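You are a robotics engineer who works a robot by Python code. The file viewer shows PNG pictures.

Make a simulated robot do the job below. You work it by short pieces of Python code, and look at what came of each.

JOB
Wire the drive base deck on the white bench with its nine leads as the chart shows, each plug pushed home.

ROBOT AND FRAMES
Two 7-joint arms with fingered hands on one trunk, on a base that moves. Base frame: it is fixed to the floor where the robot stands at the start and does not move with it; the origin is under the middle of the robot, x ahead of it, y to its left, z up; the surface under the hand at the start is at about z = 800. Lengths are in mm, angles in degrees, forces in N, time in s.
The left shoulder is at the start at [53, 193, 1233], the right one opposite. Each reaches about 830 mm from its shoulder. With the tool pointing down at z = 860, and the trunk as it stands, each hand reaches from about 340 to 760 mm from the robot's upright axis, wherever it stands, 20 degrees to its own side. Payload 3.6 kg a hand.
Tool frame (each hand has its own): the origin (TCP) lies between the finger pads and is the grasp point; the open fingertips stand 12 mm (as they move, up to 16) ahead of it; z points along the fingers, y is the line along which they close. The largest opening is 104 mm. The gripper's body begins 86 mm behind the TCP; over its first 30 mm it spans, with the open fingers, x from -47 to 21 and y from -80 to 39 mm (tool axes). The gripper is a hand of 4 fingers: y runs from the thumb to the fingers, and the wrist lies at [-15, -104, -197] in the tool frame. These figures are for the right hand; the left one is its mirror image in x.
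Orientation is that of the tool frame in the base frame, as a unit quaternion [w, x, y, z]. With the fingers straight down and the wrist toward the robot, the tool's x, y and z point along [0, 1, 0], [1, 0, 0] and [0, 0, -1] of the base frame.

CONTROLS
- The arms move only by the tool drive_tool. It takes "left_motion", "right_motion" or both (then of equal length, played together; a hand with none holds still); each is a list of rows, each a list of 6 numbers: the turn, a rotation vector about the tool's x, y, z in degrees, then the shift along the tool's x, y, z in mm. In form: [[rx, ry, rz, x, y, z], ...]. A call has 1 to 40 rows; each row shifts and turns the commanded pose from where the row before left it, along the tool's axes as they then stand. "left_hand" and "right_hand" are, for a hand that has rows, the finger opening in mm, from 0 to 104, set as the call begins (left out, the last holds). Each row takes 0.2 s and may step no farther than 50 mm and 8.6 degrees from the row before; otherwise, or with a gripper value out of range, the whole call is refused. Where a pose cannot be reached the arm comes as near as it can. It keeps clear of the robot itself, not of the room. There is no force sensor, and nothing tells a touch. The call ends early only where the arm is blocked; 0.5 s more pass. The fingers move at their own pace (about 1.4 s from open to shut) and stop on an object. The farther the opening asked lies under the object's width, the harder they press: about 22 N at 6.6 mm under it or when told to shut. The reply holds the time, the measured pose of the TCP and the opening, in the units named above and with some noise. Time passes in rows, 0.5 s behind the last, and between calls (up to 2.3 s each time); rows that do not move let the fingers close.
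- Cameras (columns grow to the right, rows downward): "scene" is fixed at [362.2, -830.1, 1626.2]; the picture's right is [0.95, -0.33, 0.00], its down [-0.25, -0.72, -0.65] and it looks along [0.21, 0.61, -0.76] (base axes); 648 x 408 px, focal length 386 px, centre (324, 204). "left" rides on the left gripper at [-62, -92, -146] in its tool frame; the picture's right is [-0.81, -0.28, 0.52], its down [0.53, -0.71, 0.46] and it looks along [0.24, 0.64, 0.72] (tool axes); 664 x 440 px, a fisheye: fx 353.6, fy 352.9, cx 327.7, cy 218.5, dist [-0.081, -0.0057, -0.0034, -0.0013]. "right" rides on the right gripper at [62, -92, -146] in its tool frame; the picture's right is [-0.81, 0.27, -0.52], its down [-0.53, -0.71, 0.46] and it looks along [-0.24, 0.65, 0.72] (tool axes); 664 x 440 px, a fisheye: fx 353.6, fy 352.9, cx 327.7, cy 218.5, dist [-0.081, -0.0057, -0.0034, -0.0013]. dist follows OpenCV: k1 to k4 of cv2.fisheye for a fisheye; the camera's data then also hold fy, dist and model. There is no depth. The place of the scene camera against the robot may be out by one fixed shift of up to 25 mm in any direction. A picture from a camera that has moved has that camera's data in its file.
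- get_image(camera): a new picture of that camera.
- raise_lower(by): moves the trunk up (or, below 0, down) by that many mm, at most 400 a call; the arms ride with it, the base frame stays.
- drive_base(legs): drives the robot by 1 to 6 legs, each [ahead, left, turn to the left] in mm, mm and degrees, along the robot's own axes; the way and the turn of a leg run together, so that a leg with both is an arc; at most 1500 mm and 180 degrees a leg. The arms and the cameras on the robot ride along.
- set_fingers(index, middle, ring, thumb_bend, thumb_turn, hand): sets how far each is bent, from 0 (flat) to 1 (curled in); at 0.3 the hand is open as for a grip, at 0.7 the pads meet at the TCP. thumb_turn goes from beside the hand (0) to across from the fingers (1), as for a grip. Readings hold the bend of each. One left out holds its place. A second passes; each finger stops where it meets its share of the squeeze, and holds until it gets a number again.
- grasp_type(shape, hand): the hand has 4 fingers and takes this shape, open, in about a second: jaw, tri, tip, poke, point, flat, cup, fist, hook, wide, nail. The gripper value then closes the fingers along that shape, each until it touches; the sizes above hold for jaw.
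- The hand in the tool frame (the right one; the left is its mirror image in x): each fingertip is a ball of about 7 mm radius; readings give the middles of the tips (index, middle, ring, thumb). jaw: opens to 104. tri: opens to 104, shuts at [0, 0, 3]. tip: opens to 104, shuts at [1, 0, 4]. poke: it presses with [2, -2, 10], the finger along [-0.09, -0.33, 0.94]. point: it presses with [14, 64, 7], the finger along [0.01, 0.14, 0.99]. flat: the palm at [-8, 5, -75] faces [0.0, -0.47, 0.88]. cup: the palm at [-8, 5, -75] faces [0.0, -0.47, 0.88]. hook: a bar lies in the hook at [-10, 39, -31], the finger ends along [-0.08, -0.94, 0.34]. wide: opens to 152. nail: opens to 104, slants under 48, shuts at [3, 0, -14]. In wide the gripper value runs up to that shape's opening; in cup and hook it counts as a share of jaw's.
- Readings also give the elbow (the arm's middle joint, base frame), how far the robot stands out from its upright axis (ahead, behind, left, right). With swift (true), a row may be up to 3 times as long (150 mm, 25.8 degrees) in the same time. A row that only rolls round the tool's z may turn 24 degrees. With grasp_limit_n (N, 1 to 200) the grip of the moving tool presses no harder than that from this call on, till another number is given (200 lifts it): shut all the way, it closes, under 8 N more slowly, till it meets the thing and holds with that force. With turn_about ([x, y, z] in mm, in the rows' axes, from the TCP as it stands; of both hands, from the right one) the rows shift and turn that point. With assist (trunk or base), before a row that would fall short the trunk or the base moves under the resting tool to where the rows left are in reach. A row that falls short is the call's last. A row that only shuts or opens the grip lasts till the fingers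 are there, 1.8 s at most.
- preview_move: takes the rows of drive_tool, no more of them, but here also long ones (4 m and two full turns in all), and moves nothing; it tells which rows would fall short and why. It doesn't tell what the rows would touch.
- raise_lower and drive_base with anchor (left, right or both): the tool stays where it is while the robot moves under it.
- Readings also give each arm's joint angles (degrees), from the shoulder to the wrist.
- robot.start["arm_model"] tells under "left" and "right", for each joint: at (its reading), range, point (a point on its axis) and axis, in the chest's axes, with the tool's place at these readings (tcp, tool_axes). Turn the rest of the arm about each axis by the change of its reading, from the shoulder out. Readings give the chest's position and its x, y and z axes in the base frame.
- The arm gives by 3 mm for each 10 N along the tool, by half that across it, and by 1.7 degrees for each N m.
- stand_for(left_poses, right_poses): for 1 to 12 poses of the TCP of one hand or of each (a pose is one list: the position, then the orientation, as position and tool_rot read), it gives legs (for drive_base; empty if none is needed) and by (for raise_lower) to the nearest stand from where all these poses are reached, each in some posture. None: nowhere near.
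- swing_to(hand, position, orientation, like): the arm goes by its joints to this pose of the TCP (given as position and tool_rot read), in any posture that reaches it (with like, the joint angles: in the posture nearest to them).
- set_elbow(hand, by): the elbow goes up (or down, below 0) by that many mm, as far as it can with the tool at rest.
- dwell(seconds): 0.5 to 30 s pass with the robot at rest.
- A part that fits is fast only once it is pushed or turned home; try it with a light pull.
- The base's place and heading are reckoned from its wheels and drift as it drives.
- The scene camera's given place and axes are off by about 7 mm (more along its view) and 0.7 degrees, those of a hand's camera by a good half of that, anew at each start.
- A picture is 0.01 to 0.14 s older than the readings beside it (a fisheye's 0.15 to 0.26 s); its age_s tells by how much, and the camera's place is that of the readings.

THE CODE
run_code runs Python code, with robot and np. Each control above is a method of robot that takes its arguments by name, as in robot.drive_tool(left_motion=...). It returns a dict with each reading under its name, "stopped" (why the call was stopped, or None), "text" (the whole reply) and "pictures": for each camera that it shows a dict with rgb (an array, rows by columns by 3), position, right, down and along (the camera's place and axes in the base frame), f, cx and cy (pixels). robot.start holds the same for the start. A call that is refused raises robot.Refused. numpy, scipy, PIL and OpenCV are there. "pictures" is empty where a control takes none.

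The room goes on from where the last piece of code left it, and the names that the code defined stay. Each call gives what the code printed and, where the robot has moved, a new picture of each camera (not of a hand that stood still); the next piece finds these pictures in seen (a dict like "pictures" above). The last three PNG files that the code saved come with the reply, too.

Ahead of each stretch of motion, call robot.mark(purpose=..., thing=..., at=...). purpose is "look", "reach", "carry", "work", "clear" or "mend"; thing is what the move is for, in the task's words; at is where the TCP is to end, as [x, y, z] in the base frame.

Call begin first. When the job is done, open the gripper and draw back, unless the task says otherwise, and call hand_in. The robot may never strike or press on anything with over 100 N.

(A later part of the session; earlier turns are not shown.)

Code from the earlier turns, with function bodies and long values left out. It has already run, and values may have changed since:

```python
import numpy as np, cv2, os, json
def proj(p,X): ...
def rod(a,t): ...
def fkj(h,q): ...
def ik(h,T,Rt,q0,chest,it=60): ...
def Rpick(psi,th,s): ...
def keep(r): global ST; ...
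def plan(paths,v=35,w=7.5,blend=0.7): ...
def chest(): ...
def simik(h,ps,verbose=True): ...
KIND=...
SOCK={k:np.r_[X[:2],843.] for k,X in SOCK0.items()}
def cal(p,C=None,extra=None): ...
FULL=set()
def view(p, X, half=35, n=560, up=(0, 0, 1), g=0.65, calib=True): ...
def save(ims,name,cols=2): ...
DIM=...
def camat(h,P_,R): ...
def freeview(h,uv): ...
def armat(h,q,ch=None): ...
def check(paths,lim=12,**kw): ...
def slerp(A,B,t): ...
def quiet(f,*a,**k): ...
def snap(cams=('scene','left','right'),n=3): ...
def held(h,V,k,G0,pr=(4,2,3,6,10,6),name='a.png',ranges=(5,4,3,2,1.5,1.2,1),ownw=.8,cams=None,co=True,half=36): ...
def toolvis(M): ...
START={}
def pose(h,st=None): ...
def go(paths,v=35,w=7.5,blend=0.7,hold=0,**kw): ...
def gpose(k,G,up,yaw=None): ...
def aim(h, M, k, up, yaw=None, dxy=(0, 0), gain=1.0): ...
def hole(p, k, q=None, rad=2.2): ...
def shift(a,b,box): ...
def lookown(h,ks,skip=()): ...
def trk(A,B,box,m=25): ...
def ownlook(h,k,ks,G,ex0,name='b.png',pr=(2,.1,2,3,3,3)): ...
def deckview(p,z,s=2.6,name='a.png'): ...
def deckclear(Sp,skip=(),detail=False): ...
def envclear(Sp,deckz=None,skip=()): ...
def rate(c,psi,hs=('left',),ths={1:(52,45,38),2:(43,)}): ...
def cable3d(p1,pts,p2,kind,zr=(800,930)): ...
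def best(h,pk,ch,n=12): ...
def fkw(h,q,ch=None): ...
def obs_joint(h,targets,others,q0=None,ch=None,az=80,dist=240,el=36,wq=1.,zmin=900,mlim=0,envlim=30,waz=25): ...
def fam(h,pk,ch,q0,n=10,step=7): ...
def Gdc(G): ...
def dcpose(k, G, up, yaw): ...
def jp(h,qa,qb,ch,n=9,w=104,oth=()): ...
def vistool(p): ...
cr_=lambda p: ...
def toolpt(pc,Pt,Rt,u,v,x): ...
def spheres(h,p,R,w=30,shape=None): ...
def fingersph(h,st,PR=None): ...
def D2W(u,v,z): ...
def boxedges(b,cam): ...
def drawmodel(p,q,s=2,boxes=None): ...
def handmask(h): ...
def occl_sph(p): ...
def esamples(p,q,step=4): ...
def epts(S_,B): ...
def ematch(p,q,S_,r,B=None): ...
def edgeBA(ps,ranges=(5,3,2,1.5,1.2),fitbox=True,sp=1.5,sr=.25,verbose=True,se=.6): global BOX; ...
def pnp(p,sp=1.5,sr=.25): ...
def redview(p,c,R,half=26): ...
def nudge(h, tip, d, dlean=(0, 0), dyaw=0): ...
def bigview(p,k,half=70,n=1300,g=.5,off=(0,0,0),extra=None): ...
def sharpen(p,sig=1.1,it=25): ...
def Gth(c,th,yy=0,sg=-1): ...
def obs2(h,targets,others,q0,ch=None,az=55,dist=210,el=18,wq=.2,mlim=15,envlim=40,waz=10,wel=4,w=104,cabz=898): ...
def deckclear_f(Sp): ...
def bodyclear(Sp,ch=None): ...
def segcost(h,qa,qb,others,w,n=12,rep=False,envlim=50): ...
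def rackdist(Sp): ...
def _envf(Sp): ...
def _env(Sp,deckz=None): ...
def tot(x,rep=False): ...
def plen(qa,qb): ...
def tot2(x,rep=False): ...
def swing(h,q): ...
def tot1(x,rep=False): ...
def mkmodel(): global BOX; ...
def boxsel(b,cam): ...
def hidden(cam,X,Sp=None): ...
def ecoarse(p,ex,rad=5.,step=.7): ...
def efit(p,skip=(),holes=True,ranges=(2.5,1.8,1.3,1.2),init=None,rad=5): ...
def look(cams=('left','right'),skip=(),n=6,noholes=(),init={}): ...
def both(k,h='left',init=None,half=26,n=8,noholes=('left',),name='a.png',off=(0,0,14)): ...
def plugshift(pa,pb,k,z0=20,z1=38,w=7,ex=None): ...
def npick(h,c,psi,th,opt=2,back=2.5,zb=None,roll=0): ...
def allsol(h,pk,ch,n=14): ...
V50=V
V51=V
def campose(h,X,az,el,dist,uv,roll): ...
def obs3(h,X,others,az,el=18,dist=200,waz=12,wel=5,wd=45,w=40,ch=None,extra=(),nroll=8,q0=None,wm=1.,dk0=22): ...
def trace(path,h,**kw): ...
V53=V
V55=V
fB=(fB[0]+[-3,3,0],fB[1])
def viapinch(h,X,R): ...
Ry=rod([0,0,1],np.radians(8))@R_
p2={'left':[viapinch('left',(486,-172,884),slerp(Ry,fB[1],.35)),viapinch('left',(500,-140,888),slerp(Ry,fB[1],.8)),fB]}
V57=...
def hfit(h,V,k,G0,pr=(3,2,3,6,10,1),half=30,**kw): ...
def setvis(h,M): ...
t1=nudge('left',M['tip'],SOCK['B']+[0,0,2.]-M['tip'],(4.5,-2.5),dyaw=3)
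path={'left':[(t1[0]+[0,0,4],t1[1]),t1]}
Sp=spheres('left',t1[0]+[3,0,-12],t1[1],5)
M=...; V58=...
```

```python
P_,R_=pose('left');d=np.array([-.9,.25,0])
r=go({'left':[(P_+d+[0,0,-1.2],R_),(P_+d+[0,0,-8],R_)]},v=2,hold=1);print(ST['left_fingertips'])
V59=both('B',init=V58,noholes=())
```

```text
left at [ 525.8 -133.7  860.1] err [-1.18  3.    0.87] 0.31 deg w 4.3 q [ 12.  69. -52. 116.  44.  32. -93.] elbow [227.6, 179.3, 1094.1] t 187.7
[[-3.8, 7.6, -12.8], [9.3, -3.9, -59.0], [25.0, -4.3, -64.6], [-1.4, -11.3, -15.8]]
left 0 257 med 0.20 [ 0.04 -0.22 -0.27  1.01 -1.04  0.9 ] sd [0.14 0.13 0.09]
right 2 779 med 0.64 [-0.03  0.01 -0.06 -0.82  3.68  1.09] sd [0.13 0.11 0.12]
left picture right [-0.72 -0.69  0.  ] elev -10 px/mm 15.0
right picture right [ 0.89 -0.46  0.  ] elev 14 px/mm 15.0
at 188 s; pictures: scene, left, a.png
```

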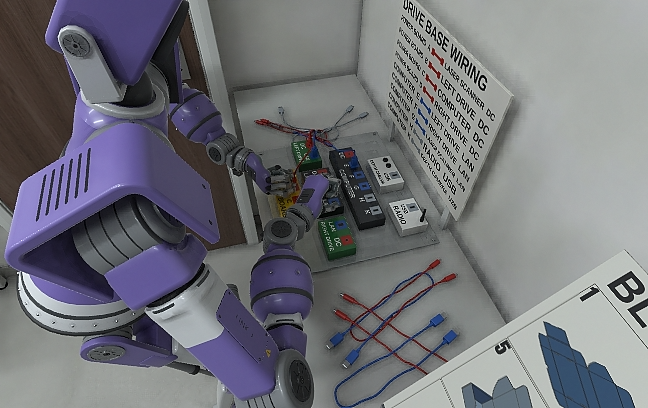

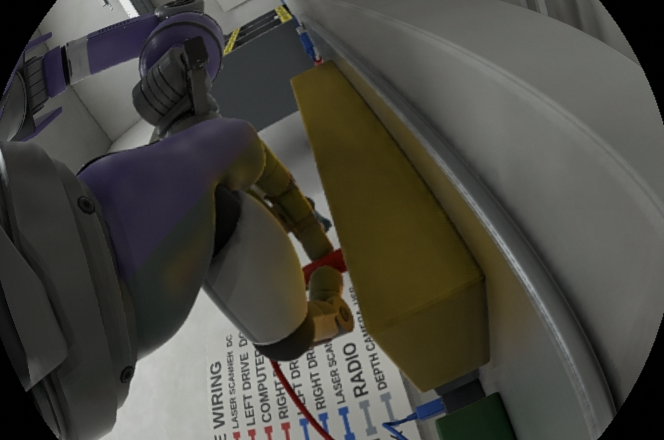

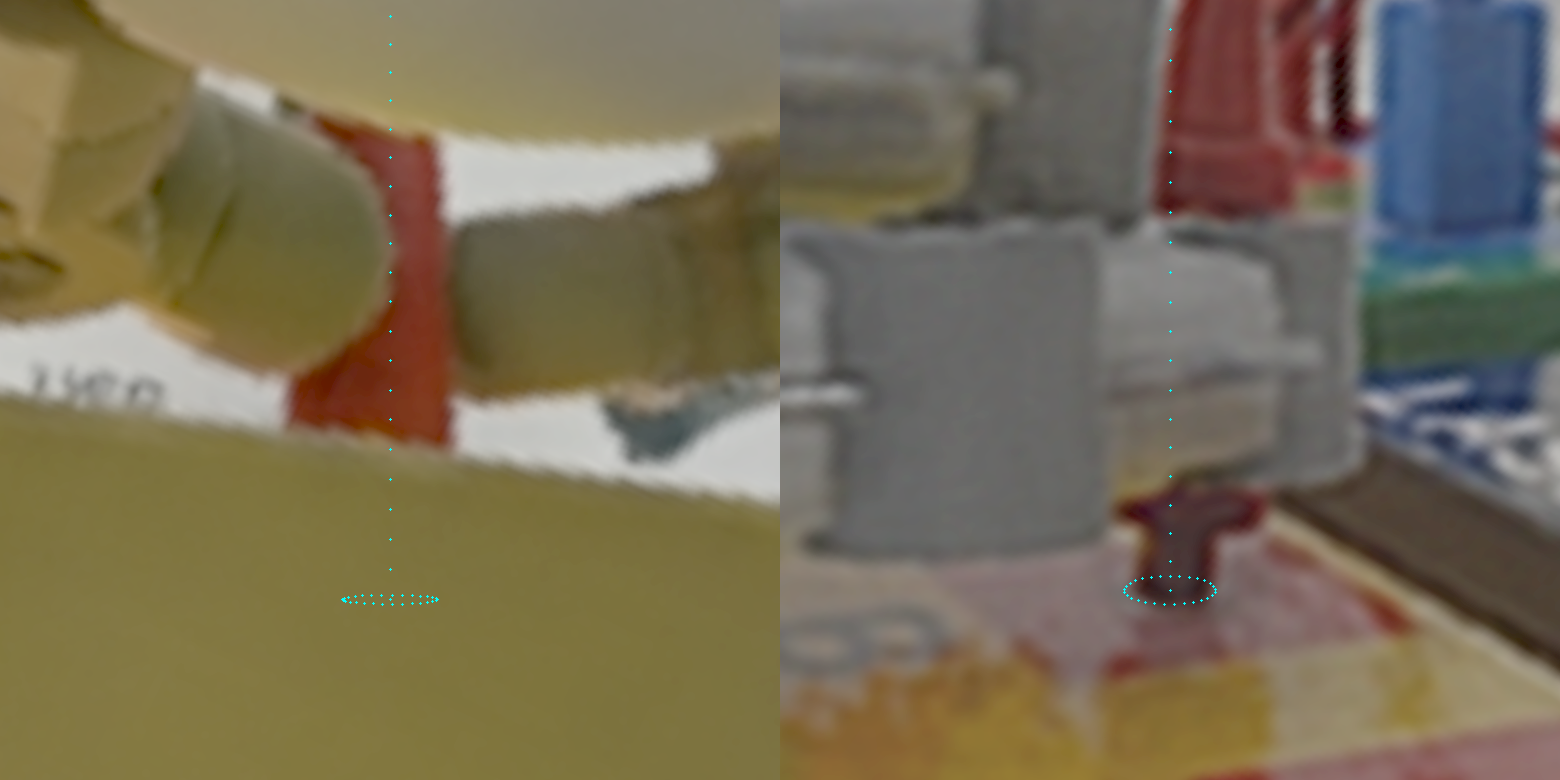

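```python
P_,R_=pose('left');d=np.array([-2.3,.6,0])
r=go({'left':[(P_+d+[0,0,-4],R_),(P_+d+[0,0,-9.5],R_)]},v=2.2,hold=1);print(ST['left_fingertips'])
V60=both('B',init=V58,noholes=())
```

```text
left at [ 525.2 -134.   853.6] err [0.52 2.1  3.87] 0.41 deg w 3.8 q [ 12.  68. -53. 114.  42.  33. -92.] elbow [228.4, 177.0, 1088.3] t 189.4
[[-3.8, 7.6, -12.8], [9.3, -3.9, -59.0], [25.0, -4.3, -64.6], [-0.5, -11.6, -15.4]]
left 0 217 med 0.25 [ 0.06 -0.16 -0.23  0.88 -1.88  1.14] sd [0.22 0.15 0.1 ]
right 1 771 med 0.63 [-0.05 -0.04 -0.15 -0.83  3.87  1.12] sd [0.13 0.11 0.12]
left picture right [-0.72 -0.7   0.  ] elev -13 px/mm 15.0
right picture right [ 0.89 -0.47  0.  ] elev 14 px/mm 15.0
at 189 s; pictures: scene, left, a.png
```

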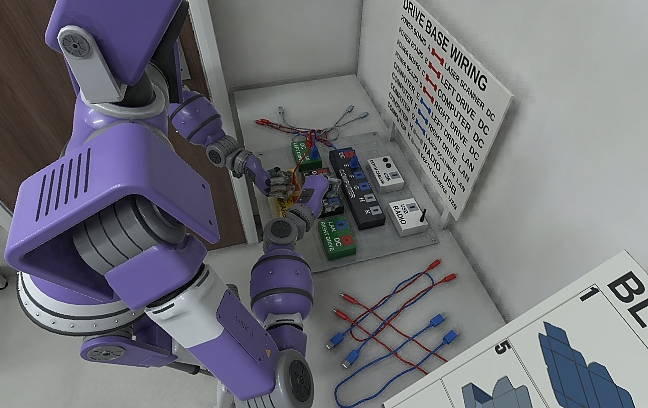

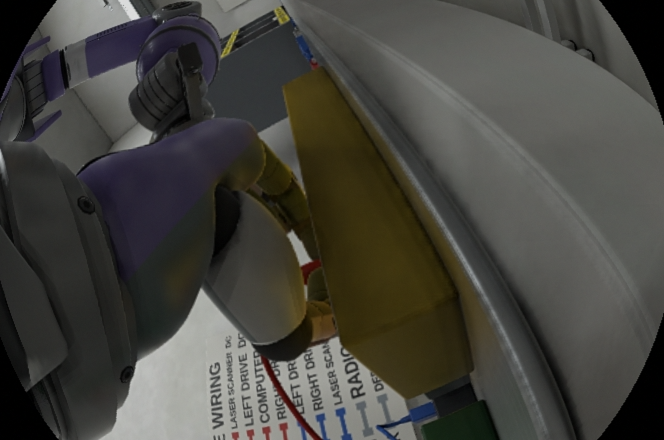

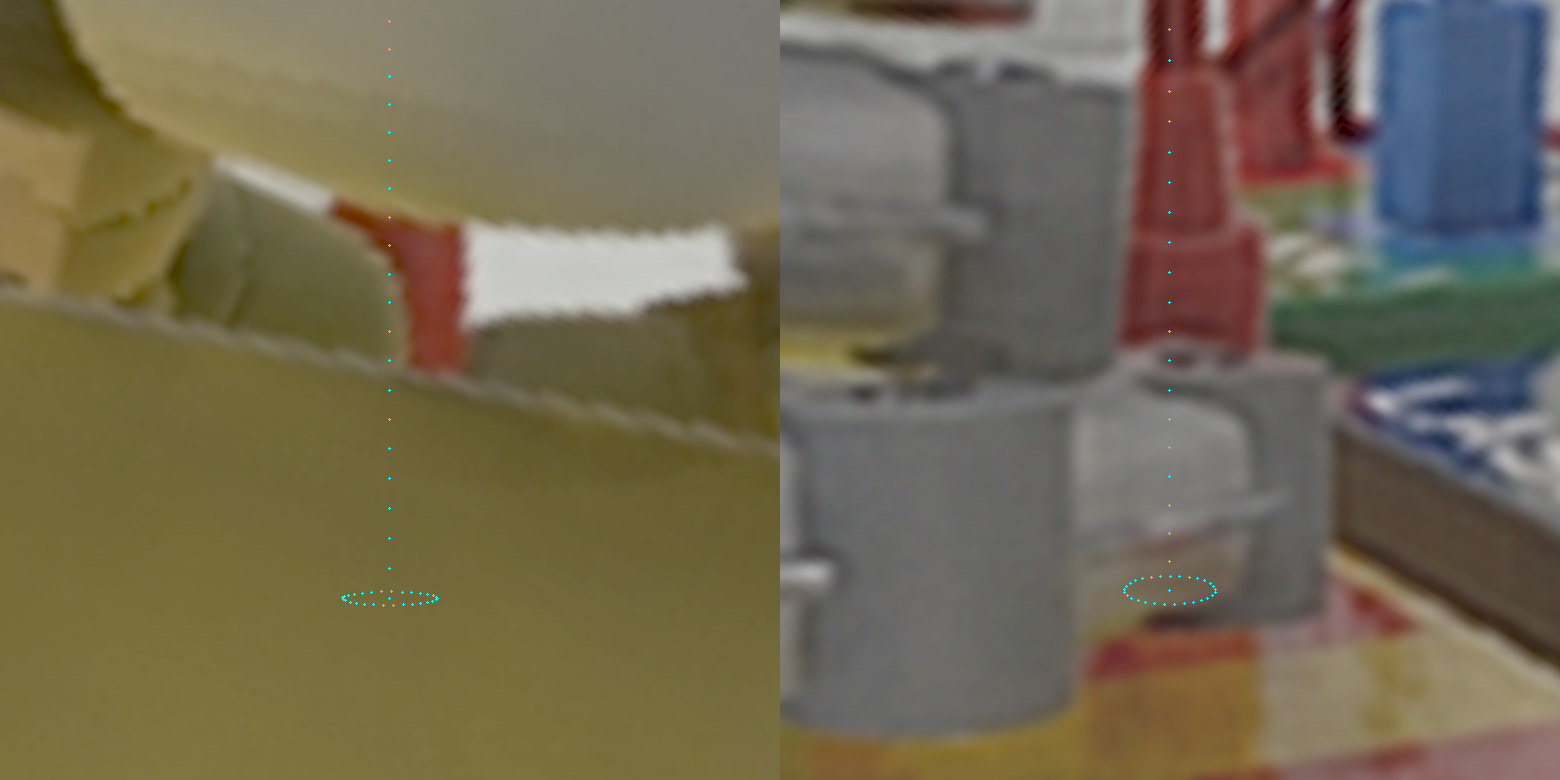

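```python
def seat(h,k,V0,cam,press=1.5,pull=7.5):
    P_,R_=pose(h);go({h:[(P_+[0,0,-press],R_)]},v=2,hold=0);Va=snap((cam,),6)
    go({h:[(P_+[0,0,pull-press],R_)]},v=3.5,hold=1);Vb=snap((cam,),6);q=cal(V0[cam],extra=V0[cam]['pnp']);ims=[]
    for x in (V0[cam],Va[cam],Vb[cam]):
        v=view(dict(q,rgb=(sharpen(x,1,12) if cam=='right' else x)['rgb']),SOCK[k]+[0,0,20],24,520,calib=False,g=.5);im=v['rgb'].copy()
        for z in (0,DIM[KIND[k]]['L'],DIM[KIND[k]]['L']+10): u=proj(v,SOCK[k]+[0,0,z]);cv2.line(im,(int(u[0])-90,int(u[1])),(int(u[0])+90,int(u[1])),(0,255,255),1)
        ims.append(im)
    save(ims,'a.png',3);return Vb
Vb=seat('left','B',V60,'right')
```

```text
left at [ 525.1 -134.   853.6] err [0.42 2.1  5.37] 0.39 deg w 4.1 q [ 12.  68. -53. 114.  42.  33. -92.] elbow [228.4, 177.0, 1088.3] t 190.1
left at [ 525.3 -133.9  854.9] err [ 0.62  2.2  -0.83] 0.40 deg w 4.1 q [ 12.  68. -53. 115.  43.  32. -92.] elbow [225.8, 180.2, 1091.2] t 191.4
at 191 s; pictures: scene, a.png
```

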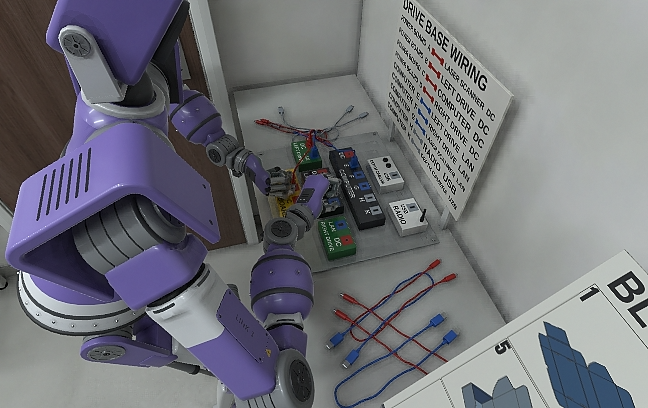

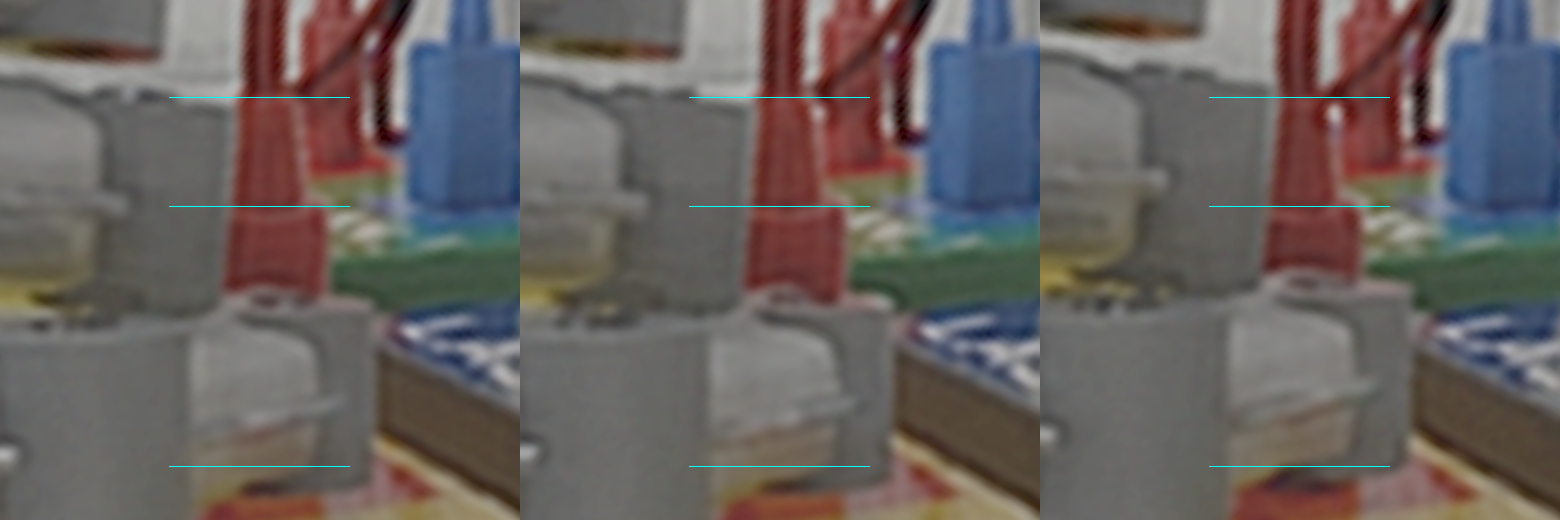

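```python
P_,R_=pose('left')
robot.mark(purpose='clear',thing='red plug in POWER BOARD B',at=(P_-R_[:,2]*34+[0,0,30]).round().tolist())
r=go({'left':[(P_+[0,0,-1],R_)]},v=2,hold=1,left_hand=24);print(ST['left_gripper_width'])
if ST['left_gripper_width']<20: r=keep(robot.drive_tool(left_motion=[[0]*6],left_hand=24));print(ST['left_gripper_width'])
P_,R_=pose('left');Rn=rod(R_[:,1],np.radians(10))@R_
if Rn[2,2]>R_[2,2]: Rn=rod(R_[:,1],np.radians(-10))@R_
path={'left':[(P_-R_[:,2]*20+[0,0,4],R_),(P_-R_[:,2]*36+[0,4,36],Rn)]}
check(path,v=12)
r=go(path,v=12,hold=1)
V61=both('B',init={'left':V57['left'],'right':V58['right']},noholes=())
ims=[view(x['left'],[555,205,805],30,520,g=.55)['rgb'] for x in (V50,V51,V53,V55)];save(ims,'b.png',2)
```

```text
left at [ 525.2 -135.2  854.7] err [ 0.52  0.9  -0.03] 0.36 deg w 25.1 q [ 12.  68. -53. 115.  43.  32. -92.] elbow [229.1, 178.9, 1090.5] t 193.2
25.1
left max err 0.2 q end [   1.   83.  -46.  131.   62.   27. -102.] elbow [ 233.  206. 1166.] wrist [334.  18. 970.]
  clear {'left': 156, 'door': 53, 'back': 365, 'chart': 325, 'poster': 556, 'bench': 4, 'deck': 4} q6 max 33 worst elbow y 207
rows 7 between arms 87
left at [ 488.6 -123.1  894.8] err [-1.33  1.41 -1.49] 0.16 deg w 25.1 q [   1.   83.  -46.  131.   62.   28. -102.] elbow [234.1, 203.4, 1169.5] t 194.9
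left 0 694 med 0.44 [ 0.16  0.02 -0.44  0.75 -0.64  0.29] sd [0.22 0.16 0.18]
right 1 882 med 0.56 [-0.01  0.01 -0.02 -0.71  3.4   1.35] sd [0.13 0.1  0.12]
left picture right [-0.64 -0.76  0.  ] elev 9 px/mm 15.0
right picture right [ 0.89 -0.46  0.  ] elev 14 px/mm 15.0
at 195 s; pictures: scene, left, a.png, b.png
```

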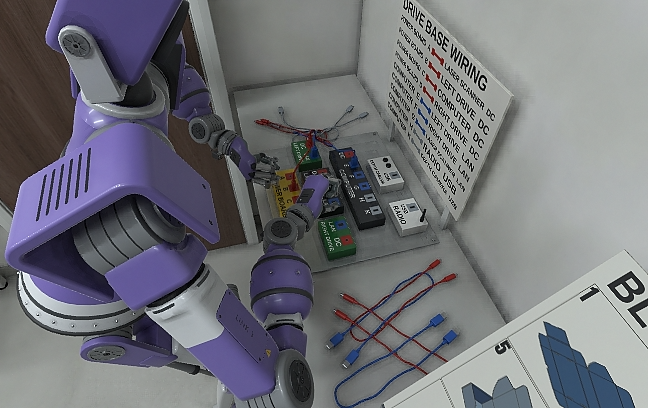

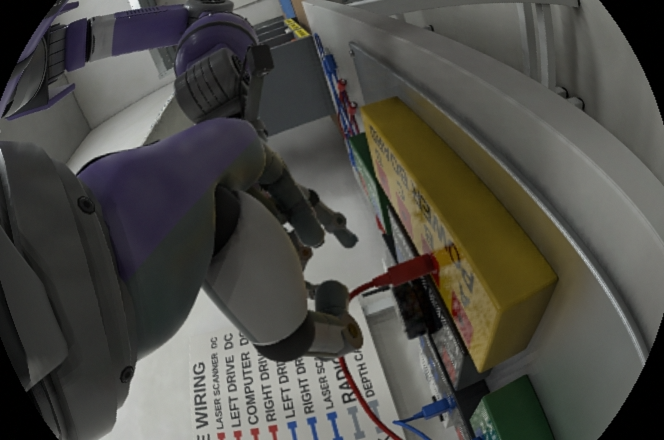

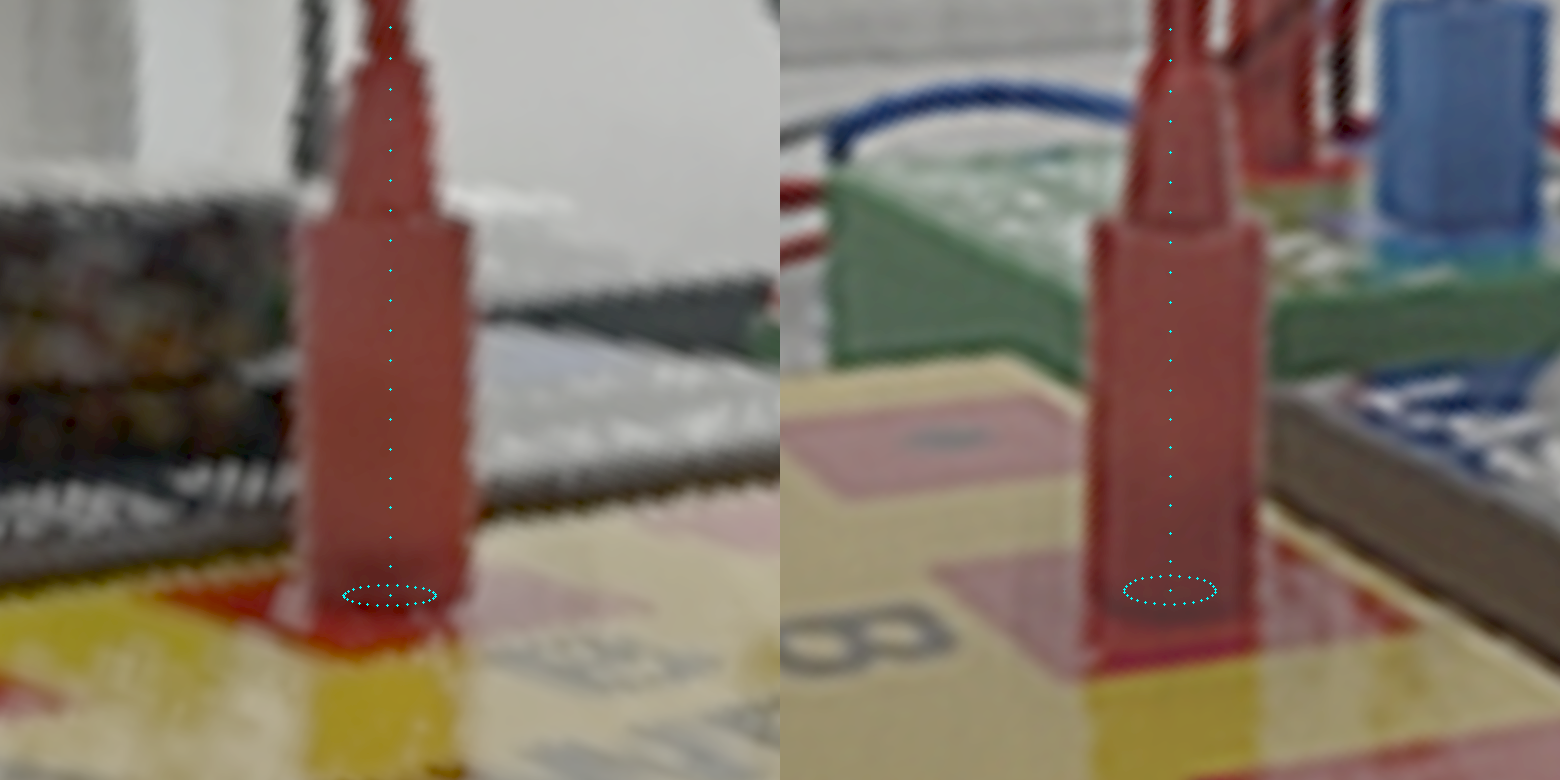

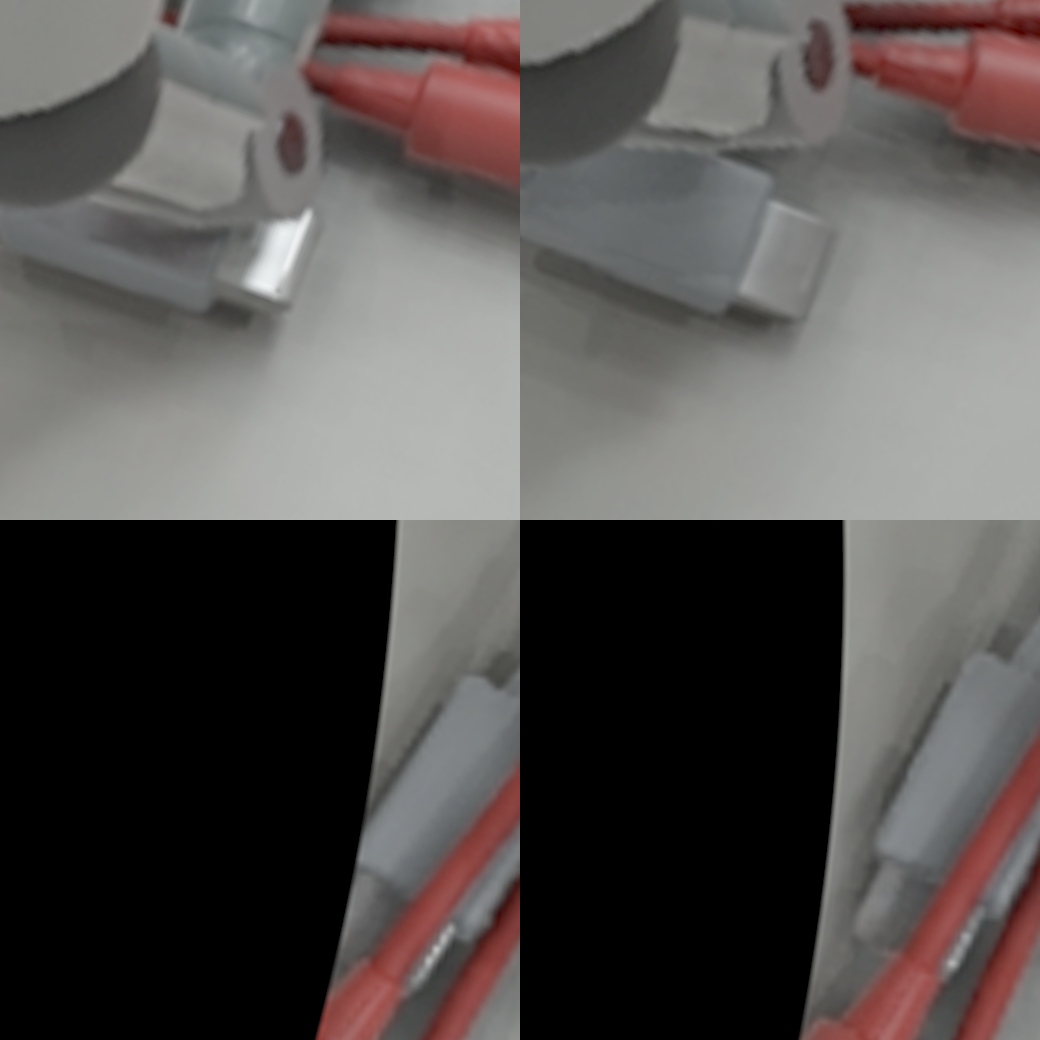

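```python
FULL.add('B');mkmodel();ch=chest()
P_,R_=pose('left')
for psi,th,X in ((70,45,(690,265,925)),(55,45,(710,235,925)),(70,35,(680,255,915))):
    Rl=Rpick(psi,th,-1);c=camat('left',np.array(X,float),Rl);print(psi,th,c['position'].round(),[round(freeview('left',proj(c,Y))) for Y in ((630,90,815),(700,90,810),(570,110,810),(680,20,820),(560,190,806))],allsol('left',(np.array(X,float),Rl),ch))
Rl=Rpick(70,45,-1);lk=(np.array([690,265,925.]),Rl)
path={'left':[(np.array([520,0,960.]),slerp(R_,Rl,.4)),lk]}
trace(path,'left',v=35,w=7);print(check(path,v=35,w=7))
```

```text
70 45 [553. 158. 984.] [-35, -32, -68, -113, -41] m42 [39, 19, 36, 95, 18, -65, -73] e[339, 17, 958] c87 | m13 [21, 58, 5, 95, -151, 46, 157] e[259, 165, 1065] c52
55 45 [550. 167. 984.] [-8, 8, -58, -84, -47] m51 [27, 42, 18, 93, 44, -53, -64] e[281, 112, 1004] c75 | m2 [98, -3, 103, 93, 162, 78, 23] e[536, -91, 1146] c150
70 35 [548. 160. 999.] [-1, 9, -41, -69, -10] m47 [33, 32, 28, 93, 30, -68, -56] e[306, 75, 980] c106 | m12 [103, -1, 107, 93, 152, 70, 36] e[541, -81, 1170] c167
    [   2.   83.  -46.  131.   62.   27. -102.] 0.0 [ 233.  206. 1166.]
    [  -2.   89.  -44.  134.   75.   34. -108.] 0.0 [ 242.  210. 1194.]
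    [  -3.  100.  -46.  139.   92.   47. -110.] 0.0 [ 268.  209. 1251.]
    [   1.  110.  -48.  142.  105.   55. -103.] 1.9 [ 285.  199. 1302.]
    [  3. 112. -44. 137. 119.  52. -98.] 0.0 [ 286.  196. 1313.]
    [  4. 111. -37. 128. 133.  45. -96.] 0.0 [ 287.  196. 1310.]
    [  -2.  109.  -24.  118.  150.   37. -101.] 0.1 [ 296.  198. 1298.]
    [-21. 117.  -9. 104. 162.  33. -92.] 0.1 [ 351.  177. 1310.]
    [-30. 129. -11.  95. 162.  31. -73.] 0.0 [ 405.  143. 1324.]
    [-30. 129. -11.  95. 162.  31. -73.] 0.0 [ 405.  143. 1324.]
left max err 1.9 q end [-30. 129. -11.  95. 162.  31. -73.] elbow [ 405.  143. 1324.] wrist [ 548.  180. 1075.]
  clear {'left': 134, 'door': 55, 'back': 179, 'chart': 207, 'poster': 571, 'bench': 81, 'deck': 30} q6 max 55 worst elbow y 213
rows 16 between arms 93
True
at 195 s; pictures: scene
```

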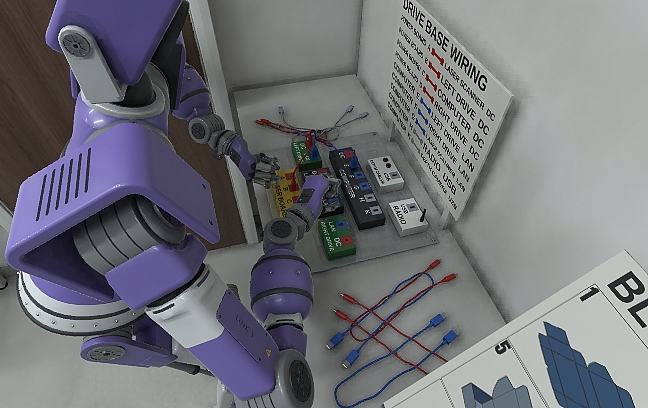

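```python
othR=[np.r_[spheres('right',*pose('right'),40),armat('right',ST['right_joint angles'])]]
J,ql,lk=obs3('left',np.array([635,100,815.]),othR,az=-15,el=58,dist=190,waz=50,wel=10,wd=30,w=25,extra=([700,90,810],[565,130,810],[670,30,820],[560,200,806],[740,130,806]),q0=[35,25,20,100,10,-60,-60],wm=.6,dk0=35)
ch=chest();qs=np.array(ST['left_joint angles']);segcost('left',qs,ql,othR,25,rep=True)
```

```text
J 1.5 az/el/d 3 59 214 uv [507. 177.] tcp [602. 203. 872.] cam [525.  95. 999.] q [ 33.  12.  42. 107.  12. -84. -35.] elbow [311. -20. 936.] env 73 deck 88 other 170 body 154 turn 53
J 3.0 az/el/d 32 56 226 uv [515. 194.] tcp [660. 140. 934.] cam [ 528.   32. 1003.] q [ 29.  18.  17. 117.   4. -79. -54.] elbow [295.   3. 940.] env 95 deck 90 other 193 body 144 turn 10
J 3.0 az/el/d 34 55 226 uv [514. 195.] tcp [659. 136. 934.] cam [527.  26. 999.] q [ 28.  17.  16. 118.   2. -79. -54.] elbow [293.  -2. 938.] env 95 deck 86 other 190 body 139 turn 9
dev 210 sink 0 env/deck/other/body [[61, 57, 53, 54, 50, 55, 70, 91, 115, 108, 93, 74], [27, 9, 20, 44, 60, 74, 84, 100, 114, 123, 105, 89], [96, 63, 41, 43, 87, 139, 196, 248, 257, 235, 203, 171], [205, 221, 226, 231, 237, 234, 216, 199, 185, 173, 163, 154]] [[488.0, -123.0, 895.0], [584.0, -127.0, 917.0], [679.0, -72.0, 957.0], [731.0, 35.0, 993.0], [716.0, 151.0, 987.0], [646.0, 210.0, 920.0]]
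at 195 s; pictures: none, as the robot has not moved
```

```python
def lowered(h,dz,pk=None,q0=None):
    ch=chest();pk=pk or pose(h);q,e,pts=ik(h,*pk,ST[h+'_joint angles'] if q0 is None else q0,ch,40);z0=pts[3][2];prev=None
    for i in range(200):
        t,r_,pp,ax=fkj(h,q);J=np.vstack([np.cross(ax,t-pp).T,200*ax.T]);nv=np.linalg.svd(J)[2][-1]
        if prev is None: nv=nv*np.sign((ik(h,*pk,q+nv,ch,5)[2][3][2]-pts[3][2])*dz)
        else: nv=nv*np.sign(nv@prev)
        prev=nv;q,e,pts=ik(h,*pk,q+2*nv,ch,10)
        if abs(pts[3][2]-z0)>=abs(dz): break
    return q
def simfrom(h,q,path,**kw):
    m,ps_=plan(path,**kw);ch=chest();mn=1e9;n=len(ps_[h])
    for i,pp in enumerate(ps_[h]):
        q,e,pts=ik(h,*pp,q,ch,30);mn=min(mn,min(_envf(armat(h,q)).values()))
        if i%max(1,n//6)==0 or i==n-1: print('   ',q.round(),round(e,1),pts[3].round())
    print('arm env',round(mn));return q
P_,R_=pose('left');lk=(lk[0]+[0,0,6],lk[1])
path={'left':[(np.array([505,-40,945.]),slerp(R_,lk[1],.3)),(np.array([560,120,930.]),slerp(R_,lk[1],.8)),lk]}
for dz in (-120,-180): simfrom('left',lowered('left',dz),path,v=35,w=7.5)
```

```text
[-27.  36.   9. 131. -69.  33.  16.] 0.0 [  64.   88. 1045.]
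    [-33.  38.  15. 136. -69.  23.  30.] 0.1 [  50.   96. 1069.]
    [-49.  54.  24. 142. -69.  -6.  57.] 4.1 [  81.  160. 1148.]
    [-63.  67.  39. 142. -41. -26.  57.] 2.5 [ 133.  194. 1198.]
    [-64.  71.  50. 138.  -6. -36.  50.] 0.2 [ 155.  201. 1204.]
    [-64.  79.  57. 125.  20. -42.  52.] 0.0 [ 203.  210. 1210.]
    [-64.  89.  56. 107.  36. -40.  53.] 0.1 [ 255.  211. 1214.]
arm env 56
    [-20.  11.  21. 131. -85.  60.  24.] 0.2 [ 49. -31. 985.]
    [-22.   9.  26. 136. -88.  55.  40.] 0.0 [ 39. -39. 991.]
    [-21.   8.  33. 142. -99.  49.  71.] 4.1 [ 41. -40. 989.]
    [ -11.    7.   37.  142. -121.   55.  105.] 2.4 [ 83. -44. 960.]
    [   3.    9.   39.  138. -140.   70.  131.] 0.0 [155. -34. 933.]
    [  18.   14.   39.  125. -155.   82.  146.] 0.0 [234.  -8. 930.]
    [  27.   20.   36.  107. -162.   82.  155.] 0.2 [280.  20. 943.]
arm env 100
at 195 s; pictures: none, as the robot has not moved
```

```python
ql=ik('left',*lk,ql,ch,40)[0]
for X1,t in (((500,-60,945),.1),((520,-10,950),.25),((550,30,955),.35),((560,60,950),.5)):
    path={'left':[(np.array(X1,float),slerp(R_,lk[1],t))]};m,ps_=plan(path,v=35,w=7.5);q1=simik('left',ps_['left'],False)[-1][0];print(X1,q1.round());segcost('left',q1,ql,othR,25,n=9,rep=True)
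```

```text
(500, -60, 945) [ -1. 103. -48. 136.  76.  46. -96.]
dev 223 sink 0 env/deck/other/body [[56, 58, 59, 52, 51, 62, 100, 103, 80], [62, 58, 74, 97, 101, 121, 137, 120, 88], [127, 75, 58, 105, 175, 254, 276, 229, 172], [214, 221, 228, 236, 246, 231, 202, 177, 157]] [[500.0, -60.0, 945.0], [605.0, -105.0, 971.0], [717.0, -12.0, 1028.0], [718.0, 162.0, 1022.0], [602.0, 203.0, 878.0]]
(520, -10, 950) [ -0. 109. -49. 137.  90.  53. -88.]
dev 228 sink 0 env/deck/other/body [[59, 55, 59, 50, 54, 57, 94, 104, 80], [95, 68, 75, 104, 108, 126, 142, 121, 88], [154, 97, 79, 115, 179, 249, 276, 232, 172], [215, 222, 229, 237, 247, 239, 207, 180, 157]] [[520.0, -10.0, 950.0], [609.0, -94.0, 982.0], [714.0, -25.0, 1039.0], [724.0, 151.0, 1033.0], [602.0, 203.0, 878.0]]
(550, 30, 955) [  4. 112. -47. 135. 101.  51. -79.]
dev 218 sink 0 env/deck/other/body [[62, 55, 59, 50, 54, 55, 91, 104, 80], [82, 64, 81, 116, 121, 137, 149, 121, 88], [181, 122, 109, 144, 199, 252, 278, 234, 172], [223, 230, 236, 243, 251, 246, 213, 183, 157]] [[550.0, 30.0, 955.0], [630.0, -73.0, 993.0], [720.0, -19.0, 1050.0], [727.0, 149.0, 1039.0], [602.0, 203.0, 878.0]]
(560, 60, 950) [  6. 113. -45. 136. 120.  49. -77.]
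dev 217 sink 0 env/deck/other/body [[64, 55, 59, 51, 54, 54, 90, 104, 80], [72, 64, 91, 130, 140, 150, 156, 121, 88], [211, 144, 132, 160, 207, 249, 276, 234, 172], [219, 226, 233, 241, 250, 248, 216, 184, 157]] [[560.0, 60.0, 950.0], [638.0, -72.0, 1006.0], [715.0, -32.0, 1064.0], [728.0, 136.0, 1046.0], [602.0, 203.0, 878.0]]
at 195 s; pictures: none, as the robot has not moved
```

```python
for X1,t in (((505,10,960),.15),((520,50,955),.3),((530,90,950),.45)):
    pk1=(np.array(X1,float),slerp(R_,lk[1],t));q1=ik('left',*pk1,[-15,25,20,128,85,-60,-140],ch,60)[0];print(X1,q1.round(),(ch[1]@fkj('left',q1)[2][3]+ch[0]).round());segcost('left',qs,q1,othR,25,n=9,rep=True)
    START['left'],keepS=pk1,START['left'];simfrom('left',q1,{'left':[lk]},v=35,w=7.5);START['left']=keepS
```

```text
(505, 10, 960) [ -22.   21.   42.  131.  108.  -57. -134.] [  52.   31. 1010.]
dev 88 sink 0 env/deck/other/body [[61, 57, 56, 52, 55, 70, 100, 123, 114], [27, 1, 13, 25, 37, 44, 55, 81, 116], [96, 66, 50, 42, 47, 69, 102, 141, 185], [205, 207, 209, 207, 208, 193, 163, 133, 104]] [[488.0, -123.0, 895.0], [546.0, -138.0, 903.0], [577.0, -112.0, 923.0], [566.0, -55.0, 943.0], [505.0, 10.0, 960.0]]
    [ -22.   21.   42.  131.  108.  -57. -134.] 0.0 [  52.   31. 1010.]
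    [ -22.   21.   42.  131.  105.  -53. -127.] 0.0 [  53.   32. 1010.]
    [ -22.   23.   40.  131.   94.  -44. -109.] 0.0 [  56.   40. 1012.]
    [-20.  26.  39. 131.  77. -39. -83.] 0.1 [  69.   51. 1010.]
    [-12.  25.  37. 129.  59. -45. -59.] 0.0 [ 97.  48. 989.]
    [ -3.  24.  36. 126.  45. -56. -42.] 0.0 [137.  43. 968.]
    [  7.  25.  34. 121.  34. -66. -29.] 0.0 [183.  45. 956.]
    [ 16.  27.  32. 112.  26. -75. -19.] 0.0 [231.  53. 956.]
    [ 21.  28.  30. 107.  23. -79. -15.] 0.0 [254.  57. 959.]
arm env 112
(520, 50, 955) [ -20.   21.   44.  131.   97.  -50. -112.] [  58.   31. 1005.]
dev 101 sink 0 env/deck/other/body [[61, 57, 56, 52, 55, 70, 99, 122, 112], [27, 3, 22, 37, 47, 44, 57, 76, 103], [96, 63, 43, 34, 48, 80, 120, 163, 208], [205, 207, 210, 208, 209, 194, 163, 134, 104]] [[488.0, -123.0, 895.0], [552.0, -138.0, 913.0], [590.0, -103.0, 937.0], [583.0, -30.0, 952.0], [520.0, 50.0, 955.0]]
    [ -20.   21.   44.  131.   97.  -50. -112.] 0.3 [  58.   31. 1005.]
    [ -20.   22.   43.  131.   91.  -47. -103.] 0.0 [  61.   36. 1006.]
    [-17.  24.  41. 131.  75. -43. -80.] 0.0 [  75.   44. 1000.]
    [-10.  24.  39. 129.  58. -49. -58.] 0.0 [105.  43. 982.]
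    [ -1.  24.  37. 126.  44. -58. -42.] 0.0 [144.  41. 964.]
    [  8.  25.  35. 120.  34. -68. -30.] 0.0 [189.  43. 954.]
    [ 17.  26.  32. 112.  26. -76. -20.] 0.0 [234.  50. 954.]
    [ 22.  27.  31. 107.  23. -79. -16.] 0.0 [256.  54. 957.]
arm env 112
(530, 90, 950) [-19.  24.  44. 132.  81. -45. -85.] [  68.   43. 1005.]
dev 111 sink 0 env/deck/other/body [[61, 57, 56, 53, 54, 65, 91, 117, 108], [27, 5, 28, 47, 48, 48, 55, 72, 94], [96, 62, 38, 33, 56, 96, 142, 191, 242], [205, 208, 210, 209, 209, 201, 172, 144, 116]] [[488.0, -123.0, 895.0], [554.0, -139.0, 919.0], [599.0, -96.0, 947.0], [597.0, -9.0, 959.0], [530.0, 90.0, 950.0]]
    [-19.  24.  44. 132.  81. -45. -85.] 0.1 [  68.   43. 1005.]
    [-16.  24.  43. 131.  72. -46. -73.] 0.0 [ 79.  46. 999.]
    [ -8.  25.  40. 129.  54. -52. -52.] 0.0 [114.  46. 980.]
    [  1.  25.  37. 124.  41. -62. -36.] 0.0 [158.  47. 963.]
    [ 11.  26.  34. 117.  31. -71. -24.] 0.0 [205.  51. 957.]
    [ 20.  28.  30. 108.  24. -78. -15.] 0.0 [250.  57. 959.]
    [ 21.  28.  30. 107.  23. -79. -15.] 0.0 [253.  58. 960.]
arm env 108
at 195 s; pictures: none, as the robot has not moved
```

```python
path={'left':[(np.array([478,-50,955.]),slerp(R_,lk[1],.05))]}
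pk1=(np.array([520,70,965.]),slerp(R_,lk[1],.35));q1=ik('left',*pk1,[-15,25,20,128,85,-60,-140],ch,60)[0]
m,ps_=plan(path,v=30,w=7);qa=simik('left',ps_['left'])[-1][0];J=segcost('left',qa,q1,othR,25,n=9,rep=True);print(J,q1.round())
if check(path,v=30,w=7) and J<6:
    robot.mark(purpose='look',thing='knot of grey and red leads left of the deck',at=lk[0].round().tolist())
    r=go(path,v=30,w=7)
    try: r=swing('left',q1)
    except robot.Refused as e: print(e)
    path={'left':[lk]};trace(path,'left',v=30,w=7.5)
```

```text
left max err 0.0 q end [ -2. 109. -52. 136.  67.  53. -94.] elbow [ 284.  201. 1292.] wrist [ 314.   82. 1030.]
dev 125 sink 11 env/deck/other/body [[60, 55, 59, 58, 58, 57, 75, 111, 106], [85, 52, 50, 68, 70, 70, 76, 89, 110], [148, 102, 66, 48, 60, 90, 131, 178, 227], [211, 215, 211, 209, 209, 210, 199, 157, 115]] [[478.0, -50.0, 955.0], [538.0, -112.0, 945.0], [590.0, -104.0, 968.0], [595.0, -27.0, 981.0], [520.0, 70.0, 965.0]]
1.8990638488109632 [ -21.   23.   47.  132.   94.  -49. -103.]
left max err 0.0 q end [ -2. 109. -52. 136.  67.  53. -94.] elbow [ 284.  201. 1292.] wrist [ 314.   82. 1030.]
  clear {'left': 154, 'door': 56, 'back': 399, 'chart': 356, 'poster': 570, 'bench': 81, 'deck': 31} q6 max 53 worst elbow y 212
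rows 6 between arms 93
left at [478.1 -46.3 954.2] err [ 0.1  3.7 -0.8] 0.45 deg w 25.1 q [  1. 108. -55. 134.  65.  52. -92.] elbow [276.7, 201.9, 1292.2] t 196.5
stopped None q [ -21.   23.   47.  132.   94.  -49. -103.] pos [521.6, 69.1, 967.0] elbow [60.9, 40.3, 1010.3] t 199.7
    [ -21.   23.   46.  132.   94.  -49. -103.] 0.0 [  60.   39. 1011.]
    [-20.  24.  45. 132.  87. -46. -93.] 0.0 [  65.   44. 1011.]
    [-16.  25.  42. 131.  69. -45. -69.] 0.0 [  84.   51. 1001.]
    [ -8.  25.  39. 129.  53. -53. -49.] 0.0 [119.  49. 981.]
    [  2.  26.  37. 124.  40. -62. -35.] 0.0 [161.  49. 966.]
    [ 11.  27.  33. 117.  31. -71. -23.] 0.0 [206.  53. 959.]
    [ 20.  28.  30. 108.  24. -78. -15.] 0.0 [249.  59. 961.]
    [ 20.  28.  30. 107.  24. -78. -14.] 0.0 [252.  59. 962.]
at 200 s; pictures: scene, left
```

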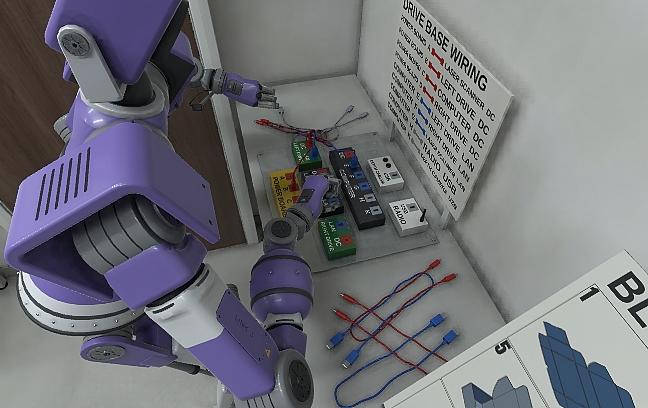

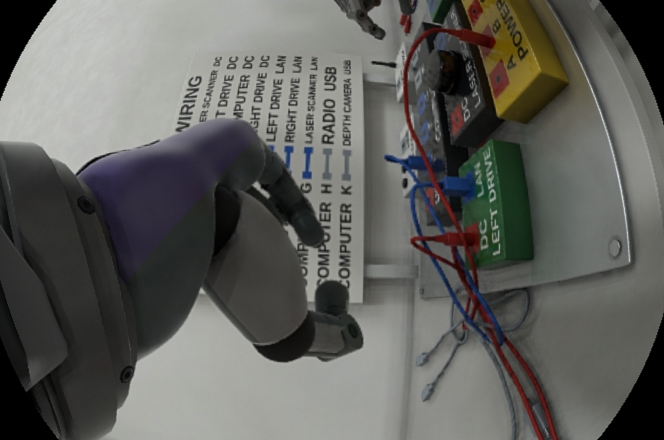

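```python
V62=snap(('left',),5)
if check(path,v=30,w=7.5): r=go(path,v=30,w=7.5,hold=1)
V63=snap(('left','scene'),8);efit(V63['left'])
save([view(cal(V63['left'],extra=V63['left']['pnp']),[650,110,815],115,1400,up=(1,0,0),g=.6,calib=False)['rgb']],'a.png',1)
save([view(V62['left'],[640,110,825],125,1200,g=.6)['rgb']],'b.png',1)
```

```text
left max err 0.1 q end [ 20.  28.  30. 107.  24. -78. -14.] elbow [252.  59. 962.] wrist [ 501.  155. 1072.]
  clear {'left': 179, 'door': 107, 'back': 252, 'chart': 250, 'poster': 671, 'bench': 80, 'deck': 91} q6 max 78 worst elbow y 212
rows 13 between arms 227
left at [600.6 202.7 879.3] err [-1.79 -0.1   0.9 ] 0.40 deg w 25.1 q [ 21.  28.  30. 108.  24. -79. -14.] elbow [253.0, 60.2, 958.4] t 202.8
left 0 148 med 0.24 [-0.98  0.13  0.06  0.47  4.5  -0.63] sd [0.68 0.72 0.56]
at 203 s; pictures: scene, left, a.png, b.png
```

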